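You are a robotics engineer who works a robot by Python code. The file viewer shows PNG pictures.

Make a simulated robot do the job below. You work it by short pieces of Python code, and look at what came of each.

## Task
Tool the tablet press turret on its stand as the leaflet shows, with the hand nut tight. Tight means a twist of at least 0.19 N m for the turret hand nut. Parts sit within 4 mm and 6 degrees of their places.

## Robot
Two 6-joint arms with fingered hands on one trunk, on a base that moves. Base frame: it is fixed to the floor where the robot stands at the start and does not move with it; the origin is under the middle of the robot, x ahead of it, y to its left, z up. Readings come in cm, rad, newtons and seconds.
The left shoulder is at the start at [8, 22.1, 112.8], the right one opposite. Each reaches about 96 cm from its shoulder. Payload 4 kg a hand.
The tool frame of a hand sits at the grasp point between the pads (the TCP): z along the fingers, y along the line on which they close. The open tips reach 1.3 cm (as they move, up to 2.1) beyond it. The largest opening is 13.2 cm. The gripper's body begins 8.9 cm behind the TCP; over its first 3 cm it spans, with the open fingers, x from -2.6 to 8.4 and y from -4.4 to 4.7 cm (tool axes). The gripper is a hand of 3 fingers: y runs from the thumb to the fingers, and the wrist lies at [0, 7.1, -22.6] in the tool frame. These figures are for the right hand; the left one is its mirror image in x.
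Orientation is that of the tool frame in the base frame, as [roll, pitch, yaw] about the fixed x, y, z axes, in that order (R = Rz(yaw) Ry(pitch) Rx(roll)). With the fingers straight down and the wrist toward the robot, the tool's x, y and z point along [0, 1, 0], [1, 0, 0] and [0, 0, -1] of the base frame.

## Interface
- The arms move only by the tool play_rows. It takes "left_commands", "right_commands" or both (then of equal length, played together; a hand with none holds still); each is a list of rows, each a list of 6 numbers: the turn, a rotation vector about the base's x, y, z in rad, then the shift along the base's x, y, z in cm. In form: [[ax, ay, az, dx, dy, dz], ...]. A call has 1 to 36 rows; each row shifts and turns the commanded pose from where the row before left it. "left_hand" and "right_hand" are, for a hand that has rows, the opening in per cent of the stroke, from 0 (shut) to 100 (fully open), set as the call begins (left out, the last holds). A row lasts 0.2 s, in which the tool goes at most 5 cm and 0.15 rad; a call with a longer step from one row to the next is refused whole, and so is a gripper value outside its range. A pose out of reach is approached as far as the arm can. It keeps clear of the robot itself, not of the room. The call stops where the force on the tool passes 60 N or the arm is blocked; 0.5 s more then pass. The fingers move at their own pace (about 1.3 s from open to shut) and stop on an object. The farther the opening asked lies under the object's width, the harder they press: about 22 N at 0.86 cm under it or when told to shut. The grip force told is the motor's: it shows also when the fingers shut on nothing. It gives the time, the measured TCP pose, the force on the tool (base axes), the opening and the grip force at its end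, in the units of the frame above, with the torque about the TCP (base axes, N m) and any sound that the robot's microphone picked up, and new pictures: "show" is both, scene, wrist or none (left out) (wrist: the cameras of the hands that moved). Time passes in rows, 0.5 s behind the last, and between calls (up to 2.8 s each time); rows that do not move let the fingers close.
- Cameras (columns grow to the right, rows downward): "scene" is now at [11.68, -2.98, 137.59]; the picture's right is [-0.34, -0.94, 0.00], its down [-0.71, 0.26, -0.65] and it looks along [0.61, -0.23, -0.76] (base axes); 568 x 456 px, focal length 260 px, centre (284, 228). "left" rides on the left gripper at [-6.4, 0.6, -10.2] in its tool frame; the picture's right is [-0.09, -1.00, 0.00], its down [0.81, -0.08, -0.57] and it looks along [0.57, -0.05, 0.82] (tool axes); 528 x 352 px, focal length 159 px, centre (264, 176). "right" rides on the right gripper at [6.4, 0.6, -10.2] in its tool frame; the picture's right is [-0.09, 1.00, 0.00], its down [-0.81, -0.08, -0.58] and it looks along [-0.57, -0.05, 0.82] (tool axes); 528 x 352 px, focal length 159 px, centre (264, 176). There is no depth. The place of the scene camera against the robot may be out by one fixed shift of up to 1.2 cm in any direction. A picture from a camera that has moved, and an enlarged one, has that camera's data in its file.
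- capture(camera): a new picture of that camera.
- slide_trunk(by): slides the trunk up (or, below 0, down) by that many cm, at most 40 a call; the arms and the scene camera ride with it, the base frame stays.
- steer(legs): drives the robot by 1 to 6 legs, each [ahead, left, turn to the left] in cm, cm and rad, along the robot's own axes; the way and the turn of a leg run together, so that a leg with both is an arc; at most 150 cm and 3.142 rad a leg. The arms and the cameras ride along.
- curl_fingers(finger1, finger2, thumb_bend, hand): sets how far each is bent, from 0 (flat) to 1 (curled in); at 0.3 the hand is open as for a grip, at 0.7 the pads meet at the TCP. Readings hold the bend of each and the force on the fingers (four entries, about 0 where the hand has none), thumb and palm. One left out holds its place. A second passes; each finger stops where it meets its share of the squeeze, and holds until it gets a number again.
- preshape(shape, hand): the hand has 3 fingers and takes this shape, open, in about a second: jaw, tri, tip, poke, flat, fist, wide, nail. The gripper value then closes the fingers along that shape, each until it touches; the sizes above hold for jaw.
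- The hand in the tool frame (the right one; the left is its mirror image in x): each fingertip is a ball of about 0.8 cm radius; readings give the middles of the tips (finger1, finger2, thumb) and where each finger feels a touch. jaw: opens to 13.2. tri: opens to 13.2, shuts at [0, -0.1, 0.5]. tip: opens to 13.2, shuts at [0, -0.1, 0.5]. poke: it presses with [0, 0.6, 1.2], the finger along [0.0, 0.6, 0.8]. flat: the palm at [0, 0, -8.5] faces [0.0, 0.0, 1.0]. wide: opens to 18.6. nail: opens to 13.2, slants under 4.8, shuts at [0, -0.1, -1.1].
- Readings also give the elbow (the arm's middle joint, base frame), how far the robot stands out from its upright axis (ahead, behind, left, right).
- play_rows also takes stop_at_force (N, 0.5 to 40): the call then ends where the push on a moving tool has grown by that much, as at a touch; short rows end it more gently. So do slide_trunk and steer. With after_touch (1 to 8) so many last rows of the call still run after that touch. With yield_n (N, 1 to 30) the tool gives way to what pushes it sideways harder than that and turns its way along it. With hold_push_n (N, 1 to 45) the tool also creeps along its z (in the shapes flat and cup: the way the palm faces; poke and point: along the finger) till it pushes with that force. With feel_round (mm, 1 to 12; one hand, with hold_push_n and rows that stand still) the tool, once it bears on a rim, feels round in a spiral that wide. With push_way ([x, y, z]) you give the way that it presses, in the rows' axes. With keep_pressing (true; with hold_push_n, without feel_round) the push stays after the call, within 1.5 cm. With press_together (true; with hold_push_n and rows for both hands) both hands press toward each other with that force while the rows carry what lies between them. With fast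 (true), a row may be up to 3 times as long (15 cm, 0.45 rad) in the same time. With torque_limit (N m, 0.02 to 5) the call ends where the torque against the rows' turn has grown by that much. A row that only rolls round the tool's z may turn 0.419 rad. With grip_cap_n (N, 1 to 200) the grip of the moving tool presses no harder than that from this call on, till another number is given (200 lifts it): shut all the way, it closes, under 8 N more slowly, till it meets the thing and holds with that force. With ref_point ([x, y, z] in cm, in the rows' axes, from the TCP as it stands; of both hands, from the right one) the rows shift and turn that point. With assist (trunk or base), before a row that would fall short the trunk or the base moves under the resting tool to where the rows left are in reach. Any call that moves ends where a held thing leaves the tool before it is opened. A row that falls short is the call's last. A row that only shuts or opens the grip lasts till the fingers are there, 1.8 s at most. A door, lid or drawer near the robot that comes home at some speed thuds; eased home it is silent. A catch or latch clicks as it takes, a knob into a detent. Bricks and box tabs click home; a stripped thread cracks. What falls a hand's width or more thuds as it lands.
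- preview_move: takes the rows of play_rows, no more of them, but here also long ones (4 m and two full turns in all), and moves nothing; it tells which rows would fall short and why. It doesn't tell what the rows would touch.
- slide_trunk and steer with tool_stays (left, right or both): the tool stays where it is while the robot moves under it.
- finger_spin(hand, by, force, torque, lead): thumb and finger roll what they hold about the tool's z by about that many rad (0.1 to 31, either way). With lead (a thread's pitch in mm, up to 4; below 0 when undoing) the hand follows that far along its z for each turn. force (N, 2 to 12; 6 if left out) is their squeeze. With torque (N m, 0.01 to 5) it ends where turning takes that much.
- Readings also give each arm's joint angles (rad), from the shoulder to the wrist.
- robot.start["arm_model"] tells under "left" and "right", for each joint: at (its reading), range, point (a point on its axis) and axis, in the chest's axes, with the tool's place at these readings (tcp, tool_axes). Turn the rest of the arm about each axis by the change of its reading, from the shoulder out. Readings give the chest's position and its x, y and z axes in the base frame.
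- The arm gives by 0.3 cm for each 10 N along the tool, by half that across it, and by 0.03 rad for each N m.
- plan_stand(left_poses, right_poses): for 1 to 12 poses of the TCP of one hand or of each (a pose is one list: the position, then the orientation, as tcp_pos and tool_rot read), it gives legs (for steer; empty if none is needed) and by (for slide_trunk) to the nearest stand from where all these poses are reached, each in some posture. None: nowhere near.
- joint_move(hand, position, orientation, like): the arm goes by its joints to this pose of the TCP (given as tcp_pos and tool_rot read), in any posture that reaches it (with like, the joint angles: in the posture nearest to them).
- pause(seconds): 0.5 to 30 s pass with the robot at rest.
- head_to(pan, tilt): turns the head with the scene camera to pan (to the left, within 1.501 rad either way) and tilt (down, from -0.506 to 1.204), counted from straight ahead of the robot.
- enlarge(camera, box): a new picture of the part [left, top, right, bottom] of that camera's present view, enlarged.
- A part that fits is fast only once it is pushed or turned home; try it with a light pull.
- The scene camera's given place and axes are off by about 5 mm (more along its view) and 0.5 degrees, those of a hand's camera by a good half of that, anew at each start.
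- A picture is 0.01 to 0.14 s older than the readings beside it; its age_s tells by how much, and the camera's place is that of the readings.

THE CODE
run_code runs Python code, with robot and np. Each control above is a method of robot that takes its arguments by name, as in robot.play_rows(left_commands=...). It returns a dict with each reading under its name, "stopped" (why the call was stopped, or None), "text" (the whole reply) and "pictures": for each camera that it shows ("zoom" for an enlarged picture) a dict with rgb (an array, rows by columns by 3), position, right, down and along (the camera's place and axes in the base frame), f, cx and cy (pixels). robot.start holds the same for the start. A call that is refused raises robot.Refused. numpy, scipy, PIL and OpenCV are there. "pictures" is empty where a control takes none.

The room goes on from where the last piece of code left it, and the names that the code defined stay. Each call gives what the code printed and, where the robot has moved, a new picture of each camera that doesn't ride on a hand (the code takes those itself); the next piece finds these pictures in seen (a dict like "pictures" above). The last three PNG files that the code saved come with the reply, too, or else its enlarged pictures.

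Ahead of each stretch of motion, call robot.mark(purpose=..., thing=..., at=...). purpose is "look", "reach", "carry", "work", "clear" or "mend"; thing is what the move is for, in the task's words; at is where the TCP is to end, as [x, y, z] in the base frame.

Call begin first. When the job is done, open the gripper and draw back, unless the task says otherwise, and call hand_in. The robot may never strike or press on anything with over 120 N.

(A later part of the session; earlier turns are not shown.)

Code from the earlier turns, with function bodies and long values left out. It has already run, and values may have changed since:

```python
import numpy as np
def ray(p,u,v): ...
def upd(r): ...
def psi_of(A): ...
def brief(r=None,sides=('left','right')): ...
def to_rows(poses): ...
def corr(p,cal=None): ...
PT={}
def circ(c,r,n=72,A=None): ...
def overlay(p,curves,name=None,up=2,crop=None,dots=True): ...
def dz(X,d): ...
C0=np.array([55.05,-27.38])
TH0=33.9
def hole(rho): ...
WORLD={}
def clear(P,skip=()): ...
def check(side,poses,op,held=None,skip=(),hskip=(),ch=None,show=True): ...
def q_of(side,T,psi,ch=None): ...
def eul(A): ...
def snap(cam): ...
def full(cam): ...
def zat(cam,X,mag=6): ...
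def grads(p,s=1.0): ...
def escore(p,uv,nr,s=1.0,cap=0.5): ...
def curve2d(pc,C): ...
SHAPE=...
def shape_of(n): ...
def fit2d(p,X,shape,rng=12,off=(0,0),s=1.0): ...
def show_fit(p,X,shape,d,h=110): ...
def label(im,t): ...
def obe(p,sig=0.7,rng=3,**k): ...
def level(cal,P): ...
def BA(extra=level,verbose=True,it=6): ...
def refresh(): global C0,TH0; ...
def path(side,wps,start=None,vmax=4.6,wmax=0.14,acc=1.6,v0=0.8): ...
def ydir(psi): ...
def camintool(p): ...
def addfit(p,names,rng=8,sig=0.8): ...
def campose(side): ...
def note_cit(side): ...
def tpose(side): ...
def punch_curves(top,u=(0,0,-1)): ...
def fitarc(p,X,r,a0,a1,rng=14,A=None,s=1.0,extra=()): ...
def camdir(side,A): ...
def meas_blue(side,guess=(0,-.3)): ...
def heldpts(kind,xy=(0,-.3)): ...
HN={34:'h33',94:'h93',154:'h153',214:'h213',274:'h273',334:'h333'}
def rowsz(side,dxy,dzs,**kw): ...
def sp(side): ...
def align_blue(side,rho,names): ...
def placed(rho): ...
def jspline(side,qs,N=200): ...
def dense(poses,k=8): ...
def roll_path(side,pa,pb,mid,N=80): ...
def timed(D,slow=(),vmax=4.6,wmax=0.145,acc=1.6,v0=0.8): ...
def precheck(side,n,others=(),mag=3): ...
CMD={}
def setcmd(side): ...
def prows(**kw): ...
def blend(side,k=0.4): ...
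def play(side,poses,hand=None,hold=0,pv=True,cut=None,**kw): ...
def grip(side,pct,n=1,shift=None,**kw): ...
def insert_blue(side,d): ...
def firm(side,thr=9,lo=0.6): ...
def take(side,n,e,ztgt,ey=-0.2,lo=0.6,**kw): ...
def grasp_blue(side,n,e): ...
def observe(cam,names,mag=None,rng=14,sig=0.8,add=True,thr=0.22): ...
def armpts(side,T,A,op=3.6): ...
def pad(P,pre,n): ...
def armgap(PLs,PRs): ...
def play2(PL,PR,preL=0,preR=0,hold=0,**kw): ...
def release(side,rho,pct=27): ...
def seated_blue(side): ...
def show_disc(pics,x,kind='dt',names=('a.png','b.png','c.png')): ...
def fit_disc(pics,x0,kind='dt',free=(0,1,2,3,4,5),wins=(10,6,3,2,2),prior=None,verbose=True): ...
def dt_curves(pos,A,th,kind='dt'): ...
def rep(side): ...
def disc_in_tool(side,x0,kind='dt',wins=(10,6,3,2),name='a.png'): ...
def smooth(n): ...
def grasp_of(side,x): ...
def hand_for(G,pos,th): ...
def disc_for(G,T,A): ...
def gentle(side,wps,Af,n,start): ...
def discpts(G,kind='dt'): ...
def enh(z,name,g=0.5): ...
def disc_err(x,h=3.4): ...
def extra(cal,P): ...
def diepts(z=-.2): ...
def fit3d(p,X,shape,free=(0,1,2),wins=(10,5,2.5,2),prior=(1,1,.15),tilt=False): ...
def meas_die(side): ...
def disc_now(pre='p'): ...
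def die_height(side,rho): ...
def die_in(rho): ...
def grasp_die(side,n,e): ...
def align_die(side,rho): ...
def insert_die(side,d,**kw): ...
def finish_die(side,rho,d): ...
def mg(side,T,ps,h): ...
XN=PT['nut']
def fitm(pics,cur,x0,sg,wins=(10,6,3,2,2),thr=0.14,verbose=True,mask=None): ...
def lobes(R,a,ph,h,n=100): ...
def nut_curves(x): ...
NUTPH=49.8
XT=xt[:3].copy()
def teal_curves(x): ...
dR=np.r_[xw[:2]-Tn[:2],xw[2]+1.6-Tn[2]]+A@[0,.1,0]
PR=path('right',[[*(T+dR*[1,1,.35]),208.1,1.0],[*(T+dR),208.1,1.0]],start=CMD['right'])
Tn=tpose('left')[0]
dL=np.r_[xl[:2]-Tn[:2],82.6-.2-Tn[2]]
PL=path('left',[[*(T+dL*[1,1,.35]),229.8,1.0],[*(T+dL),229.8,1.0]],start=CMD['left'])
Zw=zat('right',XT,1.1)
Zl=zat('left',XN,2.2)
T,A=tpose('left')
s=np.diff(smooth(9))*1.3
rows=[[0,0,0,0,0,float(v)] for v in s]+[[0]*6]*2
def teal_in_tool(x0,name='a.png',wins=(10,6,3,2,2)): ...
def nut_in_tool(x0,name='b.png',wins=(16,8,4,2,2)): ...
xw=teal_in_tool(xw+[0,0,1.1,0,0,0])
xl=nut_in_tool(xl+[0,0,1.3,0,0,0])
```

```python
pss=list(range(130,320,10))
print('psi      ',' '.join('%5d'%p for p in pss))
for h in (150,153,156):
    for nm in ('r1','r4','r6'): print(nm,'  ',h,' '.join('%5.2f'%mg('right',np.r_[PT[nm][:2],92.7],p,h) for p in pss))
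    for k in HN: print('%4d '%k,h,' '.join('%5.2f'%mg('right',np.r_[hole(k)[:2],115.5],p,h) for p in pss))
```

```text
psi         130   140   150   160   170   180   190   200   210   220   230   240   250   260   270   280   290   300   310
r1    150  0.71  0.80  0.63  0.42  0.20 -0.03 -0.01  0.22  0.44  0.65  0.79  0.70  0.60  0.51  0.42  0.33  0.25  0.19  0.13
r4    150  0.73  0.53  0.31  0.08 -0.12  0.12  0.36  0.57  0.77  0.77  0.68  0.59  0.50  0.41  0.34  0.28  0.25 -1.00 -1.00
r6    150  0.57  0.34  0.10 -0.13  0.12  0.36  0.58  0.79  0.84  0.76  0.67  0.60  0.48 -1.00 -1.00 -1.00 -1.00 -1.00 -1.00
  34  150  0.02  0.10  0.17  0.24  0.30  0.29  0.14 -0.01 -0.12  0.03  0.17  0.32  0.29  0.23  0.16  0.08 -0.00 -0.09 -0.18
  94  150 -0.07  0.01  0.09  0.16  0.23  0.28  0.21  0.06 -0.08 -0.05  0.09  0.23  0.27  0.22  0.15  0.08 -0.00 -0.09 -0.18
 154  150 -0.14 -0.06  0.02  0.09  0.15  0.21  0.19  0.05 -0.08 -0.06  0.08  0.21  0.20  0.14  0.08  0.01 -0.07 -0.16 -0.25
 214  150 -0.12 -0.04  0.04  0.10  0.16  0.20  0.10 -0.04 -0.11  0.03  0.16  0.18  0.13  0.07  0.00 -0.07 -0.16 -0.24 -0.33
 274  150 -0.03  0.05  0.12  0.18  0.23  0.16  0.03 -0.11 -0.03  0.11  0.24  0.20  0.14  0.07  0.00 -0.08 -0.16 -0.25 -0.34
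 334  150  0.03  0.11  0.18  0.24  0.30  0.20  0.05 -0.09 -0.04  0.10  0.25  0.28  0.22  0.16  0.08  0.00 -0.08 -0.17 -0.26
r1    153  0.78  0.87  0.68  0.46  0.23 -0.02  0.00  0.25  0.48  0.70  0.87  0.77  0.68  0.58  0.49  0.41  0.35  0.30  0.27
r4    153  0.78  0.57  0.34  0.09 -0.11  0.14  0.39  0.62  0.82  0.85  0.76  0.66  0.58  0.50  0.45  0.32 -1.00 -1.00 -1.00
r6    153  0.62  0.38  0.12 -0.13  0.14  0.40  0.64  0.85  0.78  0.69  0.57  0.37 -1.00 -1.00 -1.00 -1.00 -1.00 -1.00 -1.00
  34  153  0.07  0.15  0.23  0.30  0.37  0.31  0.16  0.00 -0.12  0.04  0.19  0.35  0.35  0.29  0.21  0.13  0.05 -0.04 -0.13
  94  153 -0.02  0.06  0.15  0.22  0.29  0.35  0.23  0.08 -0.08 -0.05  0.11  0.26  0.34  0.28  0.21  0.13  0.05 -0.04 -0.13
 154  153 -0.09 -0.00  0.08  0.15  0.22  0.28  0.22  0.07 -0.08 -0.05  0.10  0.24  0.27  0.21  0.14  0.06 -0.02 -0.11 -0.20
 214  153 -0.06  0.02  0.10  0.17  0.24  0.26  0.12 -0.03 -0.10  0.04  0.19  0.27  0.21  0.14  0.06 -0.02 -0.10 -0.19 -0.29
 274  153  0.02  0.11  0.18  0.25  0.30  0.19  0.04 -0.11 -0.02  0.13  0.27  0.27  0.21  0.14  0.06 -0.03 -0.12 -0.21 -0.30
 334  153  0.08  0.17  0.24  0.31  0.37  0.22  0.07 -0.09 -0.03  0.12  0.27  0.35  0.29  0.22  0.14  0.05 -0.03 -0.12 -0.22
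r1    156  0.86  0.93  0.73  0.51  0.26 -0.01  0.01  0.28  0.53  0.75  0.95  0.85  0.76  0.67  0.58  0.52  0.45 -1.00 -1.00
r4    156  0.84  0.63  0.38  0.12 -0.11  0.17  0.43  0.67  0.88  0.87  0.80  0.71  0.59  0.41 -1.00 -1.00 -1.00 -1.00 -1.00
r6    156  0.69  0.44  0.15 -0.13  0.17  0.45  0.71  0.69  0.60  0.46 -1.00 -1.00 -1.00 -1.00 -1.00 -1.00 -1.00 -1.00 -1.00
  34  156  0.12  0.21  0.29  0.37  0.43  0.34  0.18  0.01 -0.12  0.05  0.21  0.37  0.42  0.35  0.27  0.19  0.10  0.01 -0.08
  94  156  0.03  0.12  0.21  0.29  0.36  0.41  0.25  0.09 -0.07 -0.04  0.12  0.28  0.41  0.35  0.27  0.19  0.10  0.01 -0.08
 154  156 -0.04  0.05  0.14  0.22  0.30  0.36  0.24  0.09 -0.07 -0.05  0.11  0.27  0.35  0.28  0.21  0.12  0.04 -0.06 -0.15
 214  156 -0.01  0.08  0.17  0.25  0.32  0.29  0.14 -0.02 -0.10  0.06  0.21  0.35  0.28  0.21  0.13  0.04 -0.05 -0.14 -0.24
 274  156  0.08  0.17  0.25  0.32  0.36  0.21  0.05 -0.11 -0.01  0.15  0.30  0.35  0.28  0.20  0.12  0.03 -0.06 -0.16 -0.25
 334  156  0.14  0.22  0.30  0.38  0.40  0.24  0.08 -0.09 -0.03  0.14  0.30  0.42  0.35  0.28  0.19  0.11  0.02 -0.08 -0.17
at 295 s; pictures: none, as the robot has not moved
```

```python
old={s:tpose(s)[0] for s in ('left','right')}
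r=upd(robot.slide_trunk(by=24.7)); brief(); rep('right')
for s in ('left','right'): setcmd(s); print(s,(tpose(s)[0]-old[s]).round(2))
WORLD.pop('teal',None); WORLD.pop('tealhub',None); WORLD.pop('nut',None)
xw=teal_in_tool(xw+np.r_[tpose('right')[0]-old['right'],0,0,0]); xl=nut_in_tool(xl+np.r_[tpose('left')[0]-old['left'],0,0,0])
G=grasp_of('right',xw)
Tf,Af=hand_for(G,[C0[0],C0[1],106.8+1.0+2.2],TH0+60); print(Tf,psi_of(Af),Af[:,2])
PR=gentle('right',[[74,-59.5,111,215],[63.5,-49,111.8,229],[56.8,-35.5,112,242],[*Tf,0]],Af,26,CMD['right'])
check('right',PR,3.1,held=discpts(G,'teal')); print(np.abs(to_rows(PR)[:,3:]).max(0), armgap([CMD['left']]*len(PR),PR))
```

```text
t 298.2 stopped None chest [3.77, -29.44, 152.62]
  left [ 45.75  -4.29 108.16] psi 229.7 z [-0.001 -0.004 -1.   ] F [0.3, -0.7, -1.3] M [-0.02, -0.02, -0.03] open 3.07 grip 10.0 q [-0.084, -0.122, 0.0, 2.285, -0.548, -1.682, -2.395]
  right [ 83.03 -61.66 109.99] psi 208.1 z [-0.002 -0.001 -1.   ] F [0.3, 0.6, -11.0] M [0.07, 0.03, -0.03] open 3.02 grip 22.3 q [0.209, 0.916, 0.0, 0.77, 0.468, -1.152, 2.372]
   F [0.3, 0.6, -11.0] M [0.07, 0.03, -0.03] grip 22.3 open 3.02 ff [12.1, 8.7, 0.0, 0.1, 18.0, 0.1] 
   tips [[1.21, 2.22, 0.48], [-1.18, 1.89, 0.39], [0.02, -2.27, 0.28]] touch [[1.11, 2.04, 0.48], [-0.71, 1.67, 1.22], [0.0, -1.96, 0.26]] bend [0.61, 0.64, 0.6]
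left [ 0.01  0.03 24.63]
right [ 0.18 -0.06 24.75]
fit [ 83.396 -62.057 108.413  -0.002  -0.034  56.543] n 597 median 0.2
plate in tool [0.47 0.03 1.79] tilt [-0.002 -0.034] th-psi 28.4
fit [ 45.39   -4.386 108.684   0.041  -0.014  49.257] n 257 median 0.19
nut in tool [-0.05  0.26 -0.53] tilt [ 0.041 -0.014] th-psi 35.6
[ 54.65629741 -27.34340749 111.79997751] 245.4787970016541 [-0.02711089 -0.01769974 -0.99947572]
right n 27 margin 0.29@17 jump 0.12 [('h:thread', 0.99, 22), ('h:hex', 2.52, 23), ('thread', 3.66, 22), ('hex', 5.13, 22), ('h:hub', 7.22, 26), ('h:leaf', 7.99, 6)]
[2.40811329 2.69523635 0.20108856] (np.float64(13.126894596047983), 26)
at 298 s; pictures: scene, a.png, b.png
```

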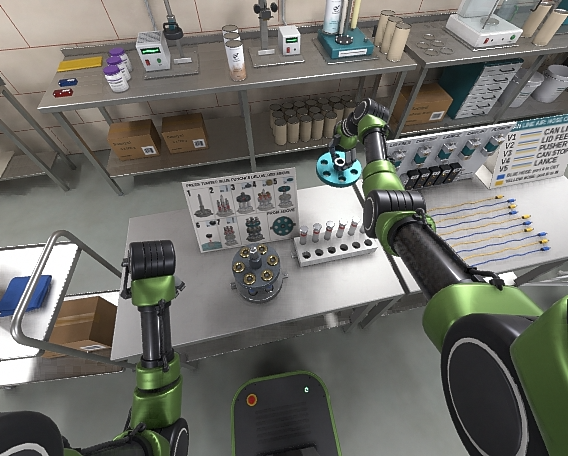

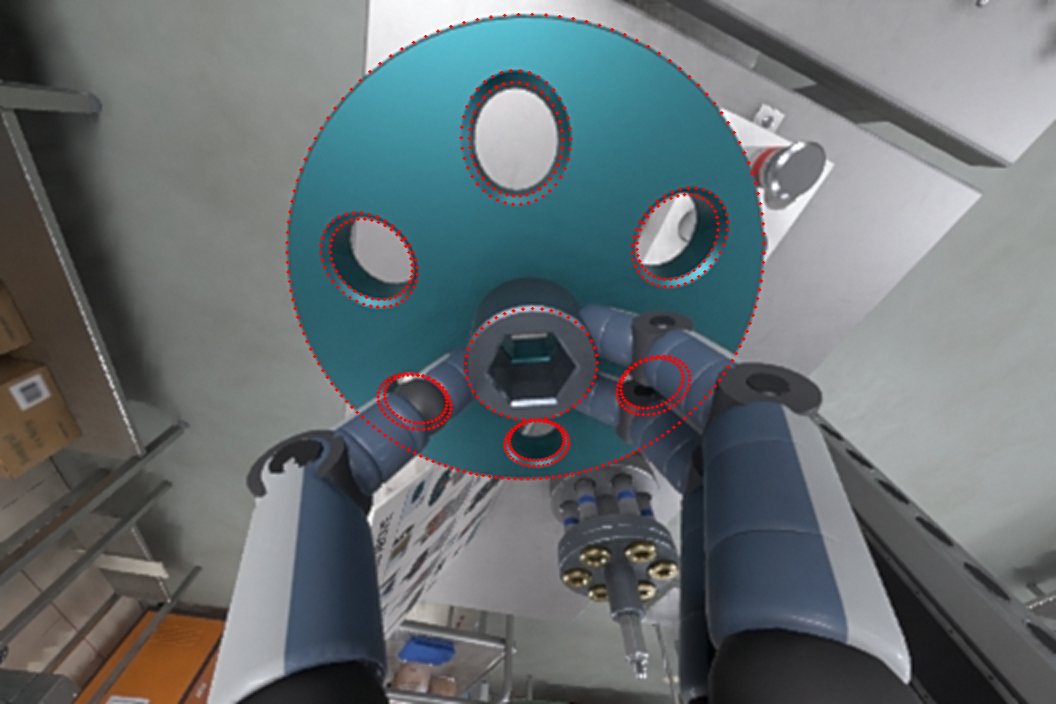

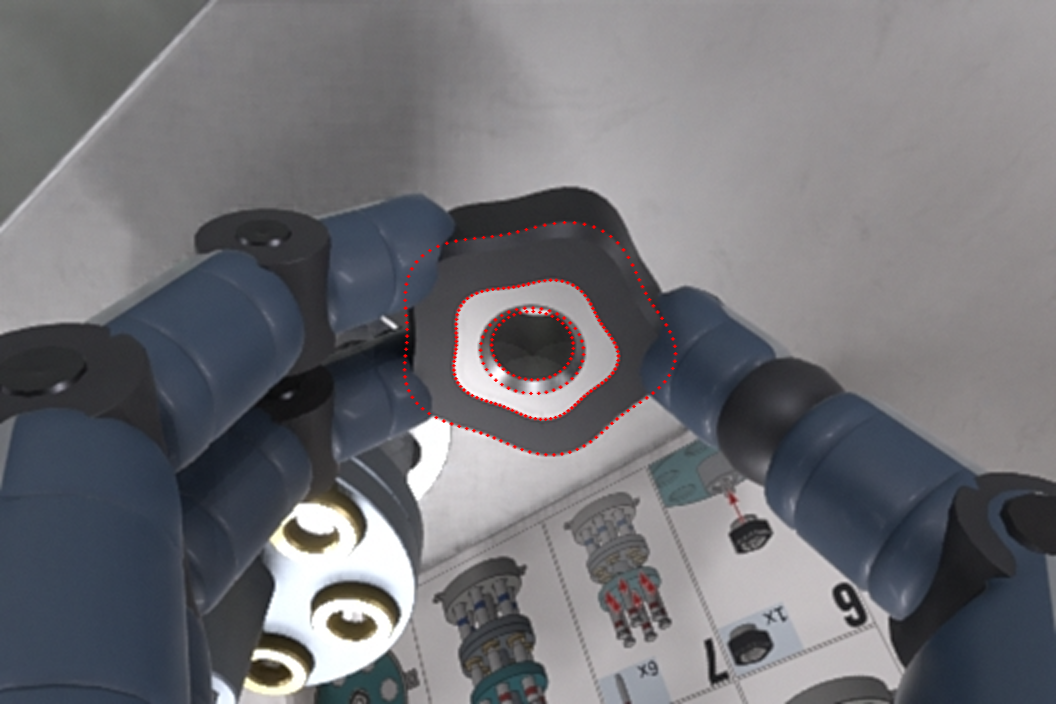

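```python
Z0=zat('scene',np.r_[C0,100],6)
ims=observe('scene',['post'],add=False); z,uv,dd,sc=observe.D['post']; o,dr=ray(corr(z),*uv); print('post seen at',(o+dr*(106.77-o[2])/dr[2]).round(2),sc)
play('right',PR,hold=2); rep('right')
xw=teal_in_tool(disc_for(G,*tpose('right')))
Zs=zat('scene',np.r_[C0,106],4.5); xs=fitm([Zs],teal_curves,xw,[1,1,.2,.03,.03,5],wins=(6,3,2,2)); overlay(Zs,[np.concatenate(teal_curves(xs))],'b.png')
Zl=zat('left',np.r_[C0,106],2.5); overlay(Zl,[np.concatenate(teal_curves(xw)),circ(PT['post'],.6,24)],'c.png')
disc_err(xw,2.1); disc_err(xs,2.1)
```

```text
post seen at [ 54.13 -28.21 106.77] 0.45302400370541734
   meas-cmd [-0.13  0.14 -0.01] [ 0.004  0.003 -0.009]
t 304.8 stopped None chest [3.45, -29.31, 152.62]
  right [ 54.53 -27.22 111.96] psi 245.0 z [-0.031 -0.013 -0.999] F [-0.2, -0.2, -10.8] M [0.07, 0.06, 0.02] open 3.0 grip 22.3 q [-0.408, 0.291, 0.0, 1.902, 0.438, -1.653, 2.588]
   F [-0.13, 0.04, -10.93] M [0.07, 0.06, 0.02] grip 22.3 open 3.0 ff [12.4, 7.8, 0.0, 0.0, 17.8, 0.0] 
   tips [[1.21, 2.22, 0.48], [-1.18, 1.89, 0.39], [0.07, -2.29, 0.31]] touch [[1.13, 2.0, 0.49], [-0.67, 1.6, 1.19], [0.0, -1.98, 0.23]] bend [0.61, 0.64, 0.6]
fit [ 54.912 -27.436 109.891   0.011  -0.004  93.55 ] n 587 median 0.19
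plate in tool [0.49 0.   1.89] tilt [ 0.011 -0.004] th-psi 28.6
fit [ 54.83  -27.5   110.012   0.013  -0.007  93.553] n 538 median 0.17
bottom [ 54.92 -27.41 107.79] err xy [-0.1   0.18] tilt [ 0.011 -0.004] rot -0.36
bottom [ 54.85 -27.47 107.91] err xy [-0.17  0.12] tilt [ 0.013 -0.007] rot -0.35
at 305 s; pictures: scene, a.png, b.png, c.png
```

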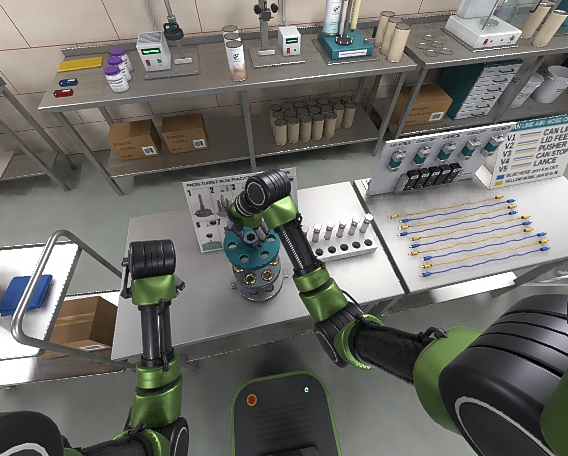

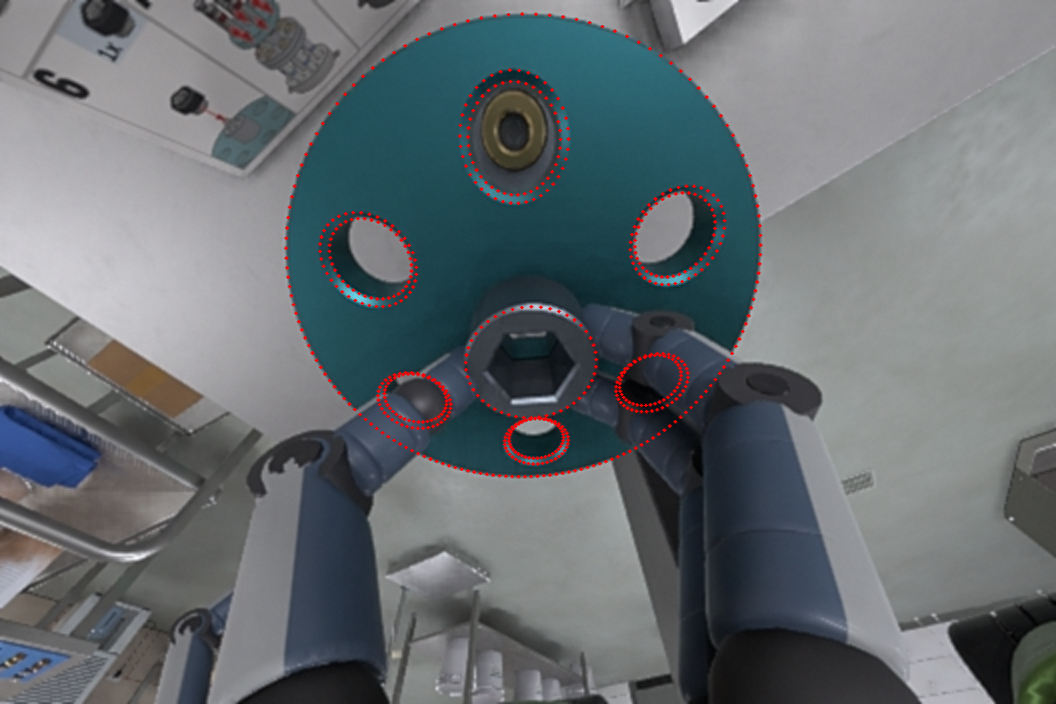

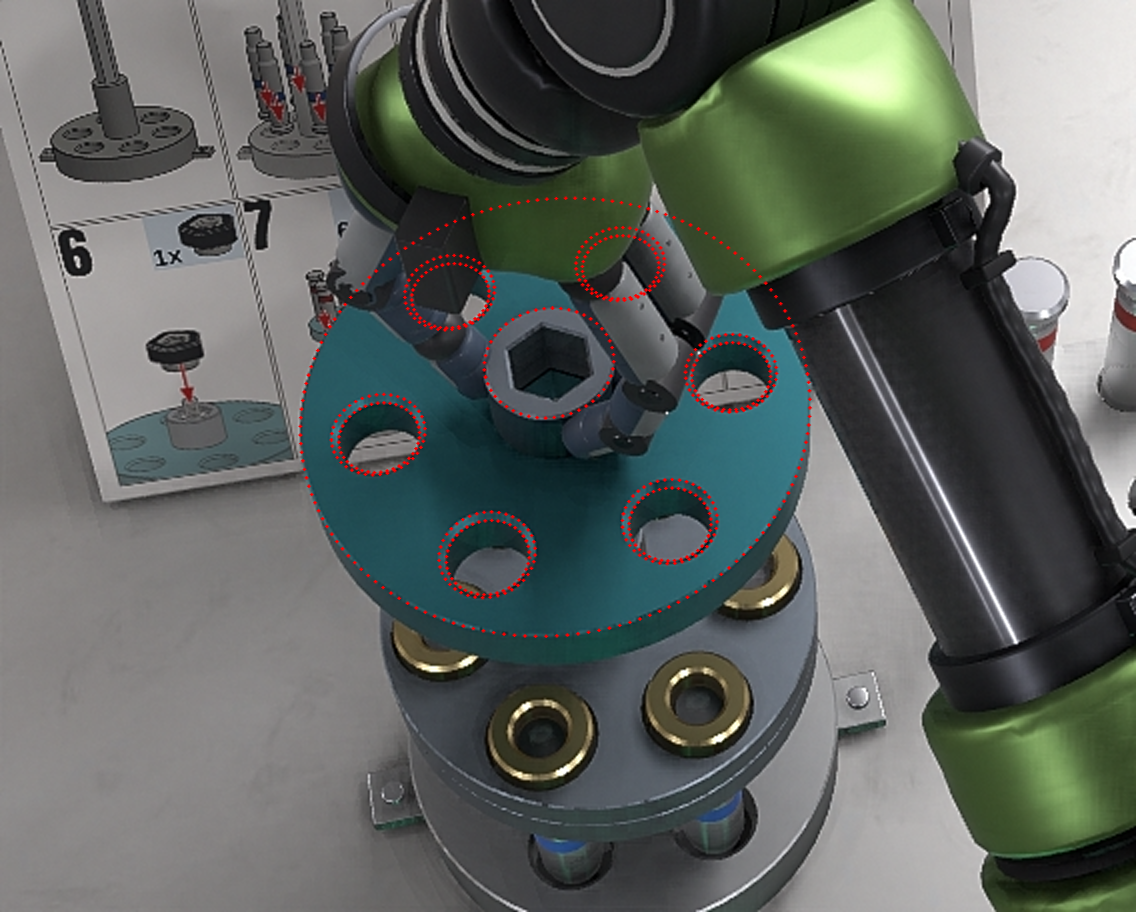

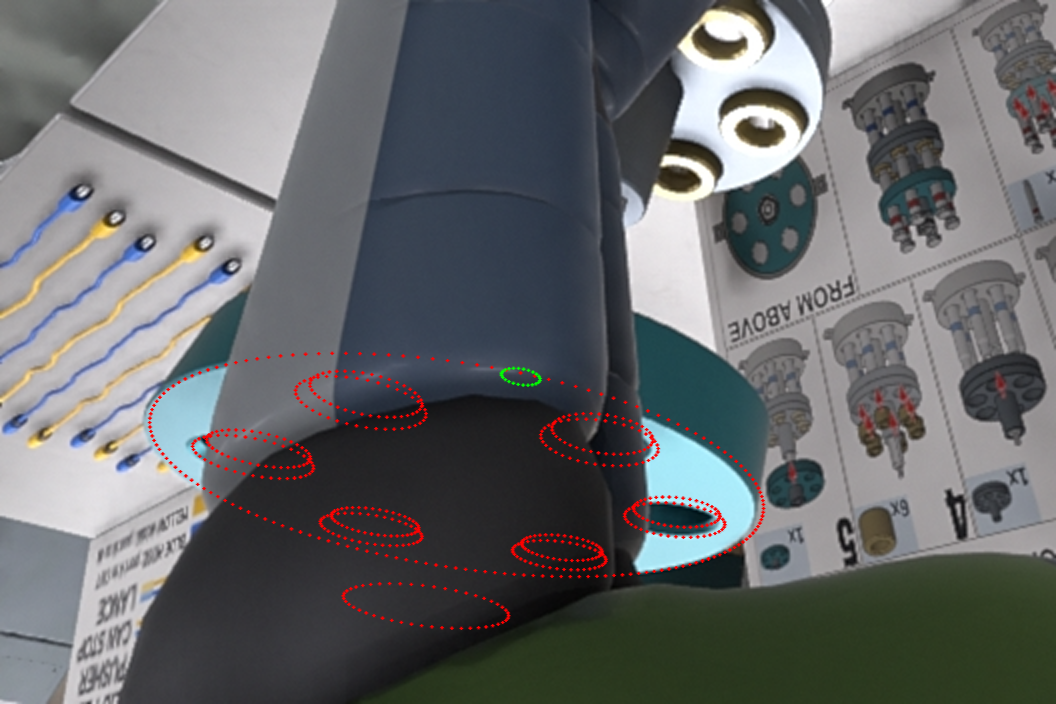

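```python
def dies_curves(x,ks=HN,z=None):
    out=[]
    for k in ks:
        c=PT['p%d'%k]+x[:3]+[0,0,.76]; out+=[circ(c+[0,0,h],r_,40) for h,r_ in SHAPE['d']]
    return out
od=fitm([Zs],lambda x:dies_curves(x,(154,214)),[0,0,0],[.5,.5,0],wins=(6,3,2,2))
Zd=zat('right',dz(PT['p334'],.76),6); ow=fitm([Zd],lambda x:dies_curves(x,(334,)),[0,0,0],[.5,.5,0],wins=(8,4,2,2))
overlay(Zs,[np.concatenate(dies_curves(od,(154,214,274,94)))],'a.png'); overlay(Zd,[np.concatenate(dies_curves(ow,(334,)))],'b.png')
overlay(Z0,[circ(PT['post'],.6,24),np.concatenate(dies_curves(np.zeros(3)))],'c.png')
print(disc_now(),C0,TH0)
```

```text
fit [ 0.024 -0.007  0.   ] n 315 median 0.22
fit [0.086 0.093 0.   ] n 155 median 0.22
[ 55.05333678 -27.58676734  94.99868001   0.           0.          33.81481543] [ 55.0192868  -27.59778073] 33.90660658511903
at 305 s; pictures: a.png, b.png, c.png
```

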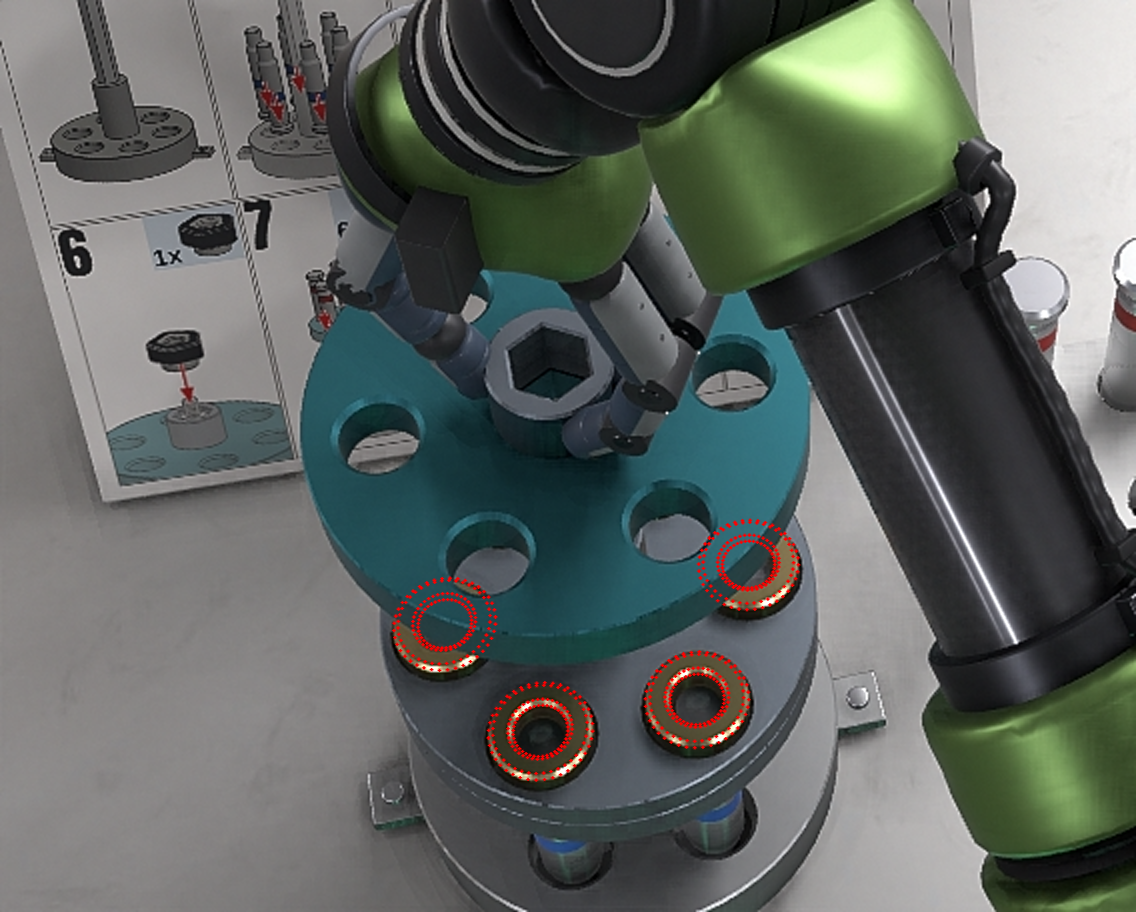

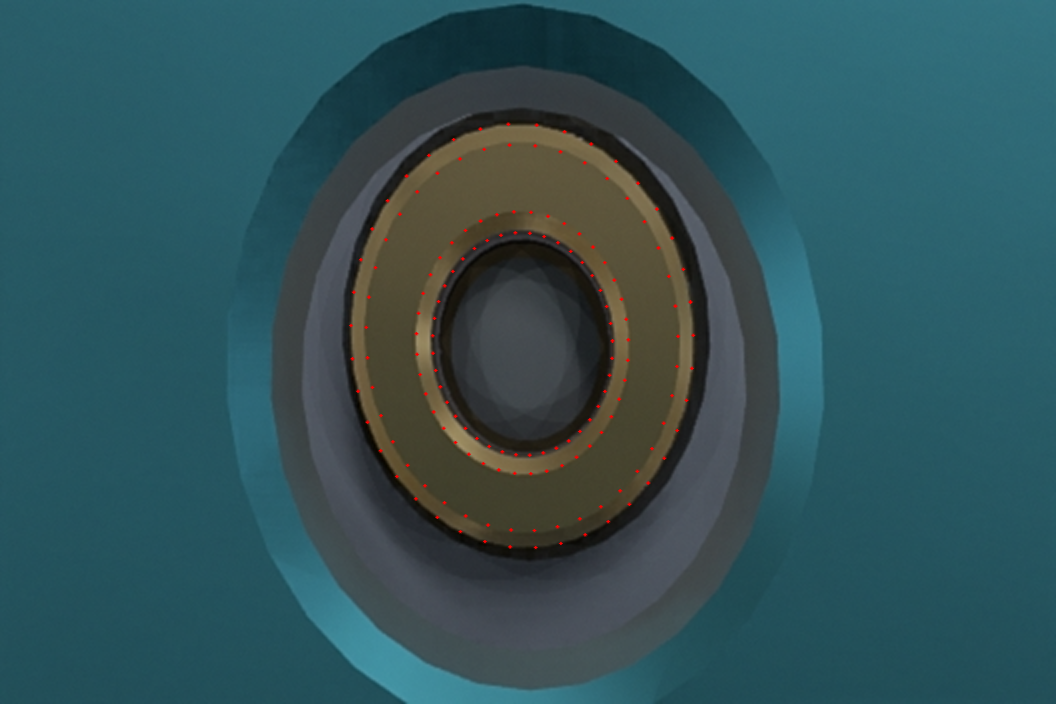

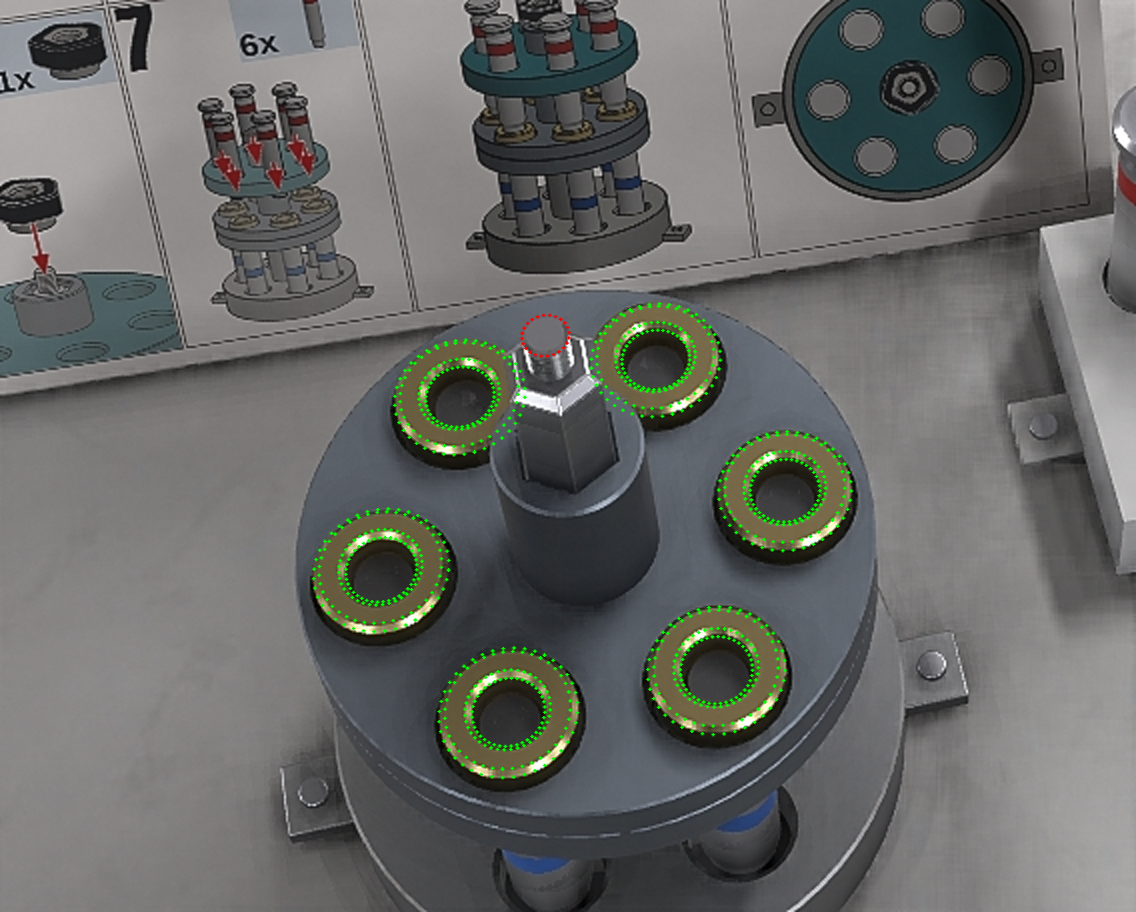

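```python
T,A=tpose('right'); w=np.array([-.011,.004,np.radians(.35)])
b=xw[:3]-[0,0,2.1]; sh=np.array([.19,-.12,0])-np.cross(w,b-T)
rows=[[*(w*.5),*(sh*.5+[0,0,-.25])],[*(w*.5),*(sh*.5+[0,0,-.45])]]+[[0,0,0,0,0,-.45]]*2+[[0,0,0,0,0,-.3]]*6
r=prows(right_commands=[list(map(float,x)) for x in rows],stop_at_force=6,yield_n=2); brief(sides=['right']); rep('right')
G=grasp_of('right',xw) if False else G
xw=teal_in_tool(xw+np.r_[tpose('right')[0]-T,w[:2],.35]); disc_err(xw,2.1)
```

```text
t 307.3 stopped None chest [3.45, -29.28, 152.62]
  right [ 54.64 -27.48 108.46] psi 245.3 z [-0.034 -0.03  -0.999] F [-0.5, 1.1, -10.7] M [0.05, 0.05, -0.01] open 2.94 grip 22.2 q [-0.41, 0.26, 0.0, 1.838, 0.428, -1.58, 2.541]
   F [-0.5, 1.1, -10.7] M [0.05, 0.05, -0.01] grip 22.2 open 2.94 ff [11.6, 7.9, 0.1, 0.0, 17.6, 0.1] 
   tips [[1.21, 2.22, 0.48], [-1.2, 1.71, 0.41], [-0.02, -2.17, 0.3]] touch [[1.15, 2.12, 0.51], [-0.67, 1.74, 1.21], [-0.01, -2.03, 0.28]] bend [0.61, 0.64, 0.6]
fit [ 54.942 -27.511 106.481   0.009  -0.007  94.109] n 591 median 0.19
plate in tool [ 0.49 -0.01  1.92] tilt [ 0.009 -0.007] th-psi 28.6
bottom [ 54.96 -27.49 104.38] err xy [-0.06  0.1 ] tilt [ 0.009 -0.007] rot 0.20
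at 307 s; pictures: scene, a.png
```

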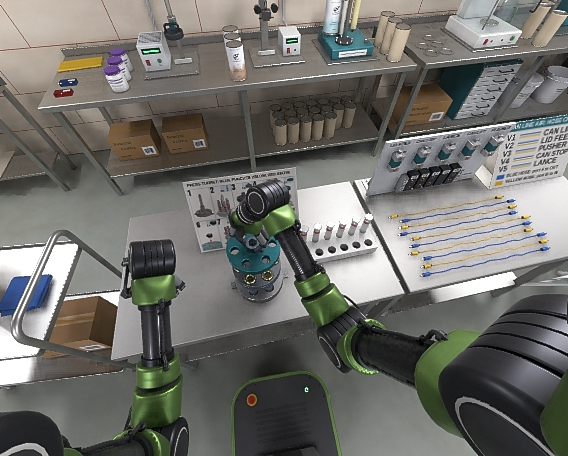

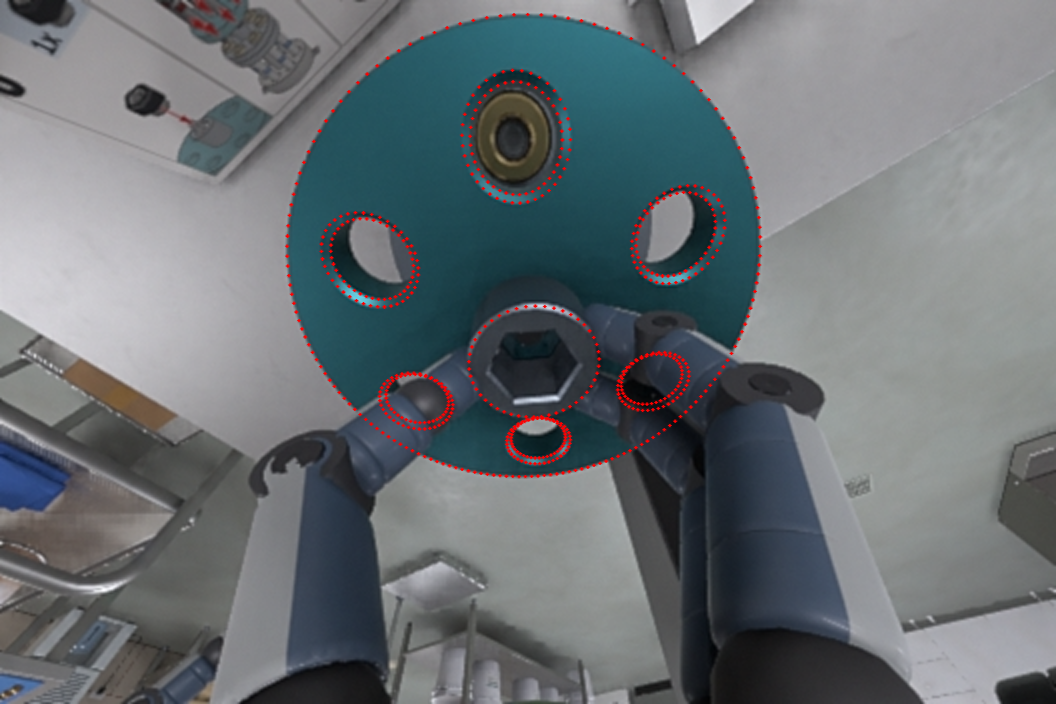

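```python
T,A=tpose('right')
rows=[[0,0,0,0,0,-.3]]+[[0,0,0,0,0,-.45]]*6+[[0,0,0,0,0,-.3]]+[[0,0,0,0,0,-.15]]*7
r=prows(right_commands=rows,stop_at_force=8,yield_n=2); brief(sides=['right']); rep('right'); print(r['text'][:400])
xw=teal_in_tool(xw+np.r_[tpose('right')[0]-T,0,0,0]); disc_err(xw,2.1)
Zs=zat('scene',np.r_[C0,102],5); xs=fitm([Zs],teal_curves,xw,[1,1,.5,.01,.01,5],wins=(6,3,2,2)); overlay(Zs,[np.concatenate(teal_curves(xs))],'b.png')
```

```text
t 310.5 stopped stopped in row 14 (right hand): the force on the tool changed by as much as was asked; the commanded pose now lies on the row's line, as far along as the tool got chest [3.43, -29.29, 152.61]
  right [ 54.68 -27.33 104.92] psi 245.2 z [-0.034 -0.031 -0.999] F [-0.5, -0.2, -8.3] M [0.0, 0.06, 0.01] open 2.94 grip 22.1 q [-0.412, 0.229, 0.0, 1.772, 0.426, -1.492, 2.503]
   F [-0.5, -0.2, -8.3] M [0.0, 0.06, 0.01] grip 22.1 open 2.94 ff [12.1, 8.2, 0.1, 0.1, 18.1, 0.0] 
   tips [[1.19, 2.28, 0.5], [-1.2, 1.71, 0.41], [-0.02, -2.17, 0.3]] touch [[1.11, 2.13, 0.44], [-0.75, 1.73, 1.24], [-0.04, -2.07, 0.29]] bend [0.61, 0.64, 0.6]
clock: 310.5
left_tcp_pos: [45.6, -4.04, 108.14]
left_tool_rot: [3.138, -0.004, -0.704]
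left_wrist_force: [0.1, 0.1, -1.4]
left_wrist_torque: [0.0, -0.01, -0.07]
left_opening: 3.06
left_grip_force: 10.2
left_shape: tip
left_bend: [0.62, 0.62, 0.61]
left_finger forces: [4.2, 3.6, 0.0, 0.0, 6.5, 0.0]
left_fingertips: [[-1.24, 2.11, 0.52], [1.22, 2.22, 0.34], [0.0, -2.08, 0.24]]
left_touch: [[-0.87, 
fit [ 55.121 -27.575 102.791   0.007  -0.005  94.061] n 586 median 0.18
plate in tool [ 0.52 -0.02  2.  ] tilt [ 0.007 -0.005] th-psi 28.6
bottom [ 55.13 -27.56 100.69] err xy [0.11 0.04] tilt [ 0.007 -0.005] rot 0.15
fit [ 55.058 -27.611 102.955   0.005  -0.006  93.958] n 527 median 0.17
at 310 s; pictures: scene, a.png, b.png
```

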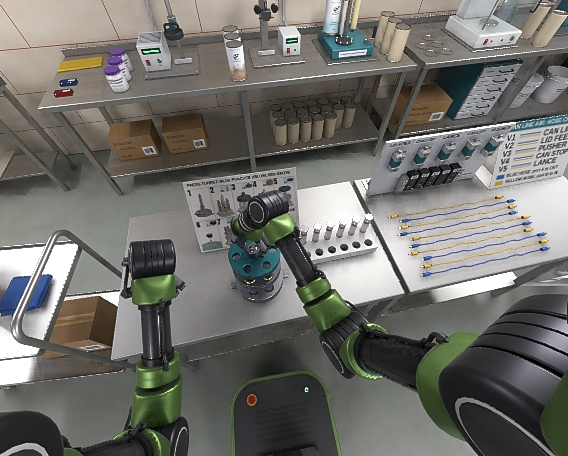

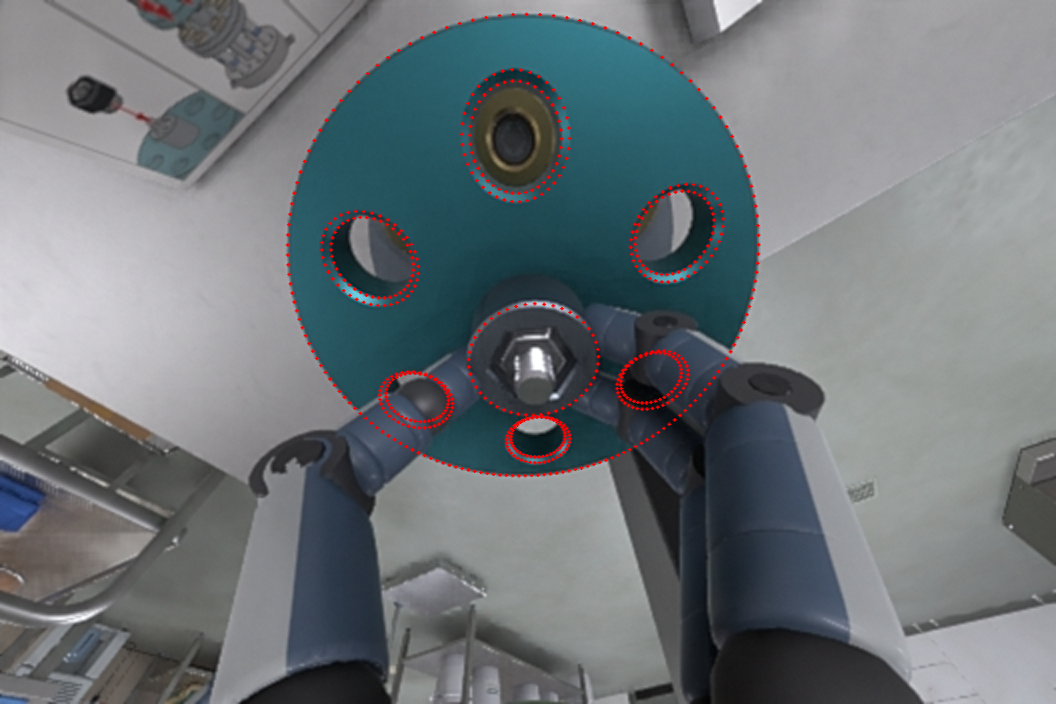

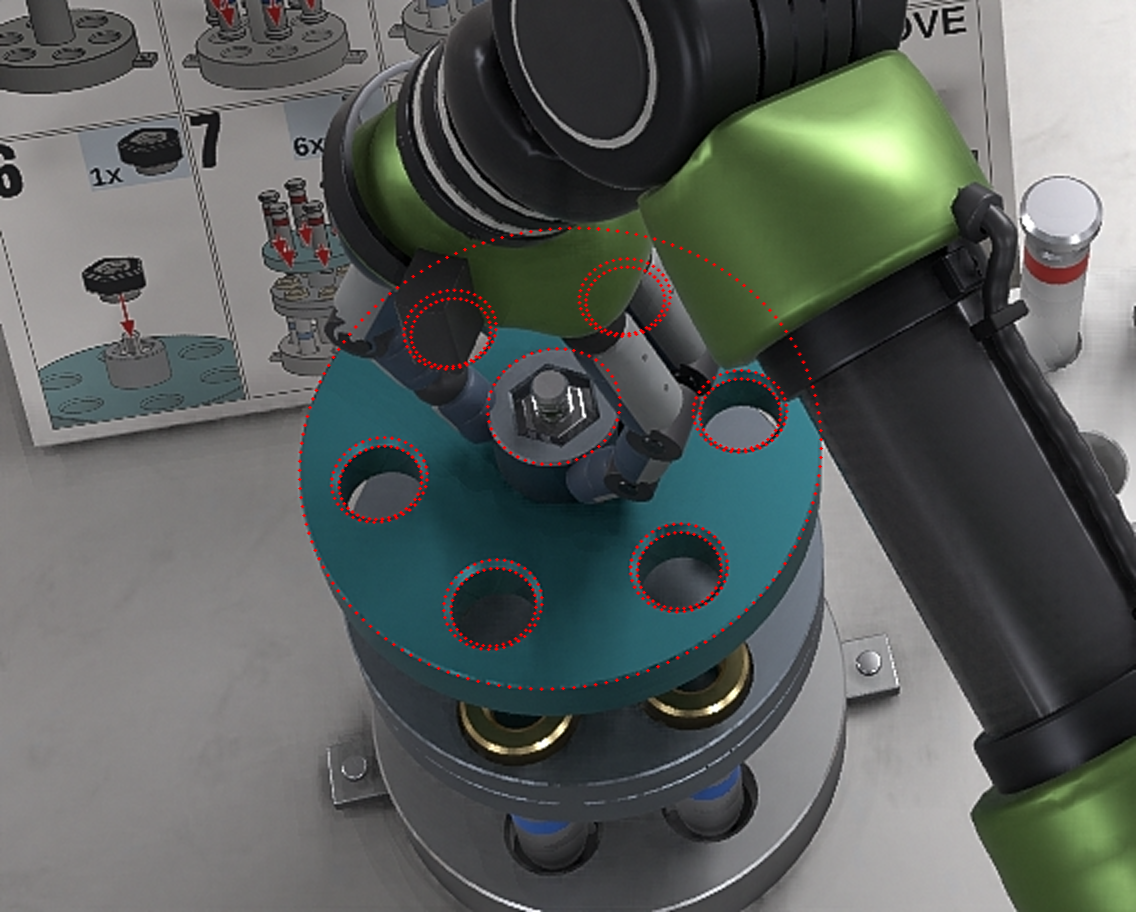

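```python
robot.mark(purpose="clear", thing="teal guide plate", at=[C0[0],C0[1],109])
r=grip('right',44,n=1,shift=[0,0,-.08])
xw=teal_in_tool(xw); disc_err(xw,2.1)
Zs=zat('scene',np.r_[C0,102],5); xs=fitm([Zs],teal_curves,xw,[1,1,.5,.01,.01,5],wins=(6,3,2,2))
Zp=zat('right',np.r_[C0,106],6); overlay(Zp,[circ(np.r_[xw[:2],106.77],.6,24)],'b.png',up=2)
Zq=zat('scene',np.r_[C0,106],6); overlay(Zq,[],'c.png',up=6,crop=(np.r_[C0,106],330))
```

```text
meas-cmd [-0.12 -0.16  0.07] [ 0.001 -0.001 -0.   ]
t 311.9 stopped None chest [3.26, -29.34, 152.7]
  right [ 54.77 -27.4  104.74] psi 245.4 z [-0.029 -0.031 -0.999] F [0.6, 0.4, 0.5] M [0.04, 0.01, 0.01] open 5.75 grip 0.1 q [-0.41, 0.227, 0.0, 1.768, 0.428, -1.485, 2.498]
  tips [[1.22, 3.67, 0.66], [-1.18, 3.52, 0.5], [0.01, -3.72, 0.34]] ff [0.1, 0.0, 0.0, 0.0, 0.0, 0.0]
fit [ 54.999 -27.616 102.887  -0.006   0.     94.007] n 611 median 0.16
plate in tool [ 0.46 -0.12  1.89] tilt [-0.006  0.   ] th-psi 28.6
bottom [ 55.   -27.63 100.79] err xy [-0.02 -0.03] tilt [-0.006  0.   ] rot 0.10
fit [ 55.082 -27.589 102.888  -0.001  -0.012  94.016] n 520 median 0.18
at 312 s; pictures: scene, a.png, b.png, c.png
```

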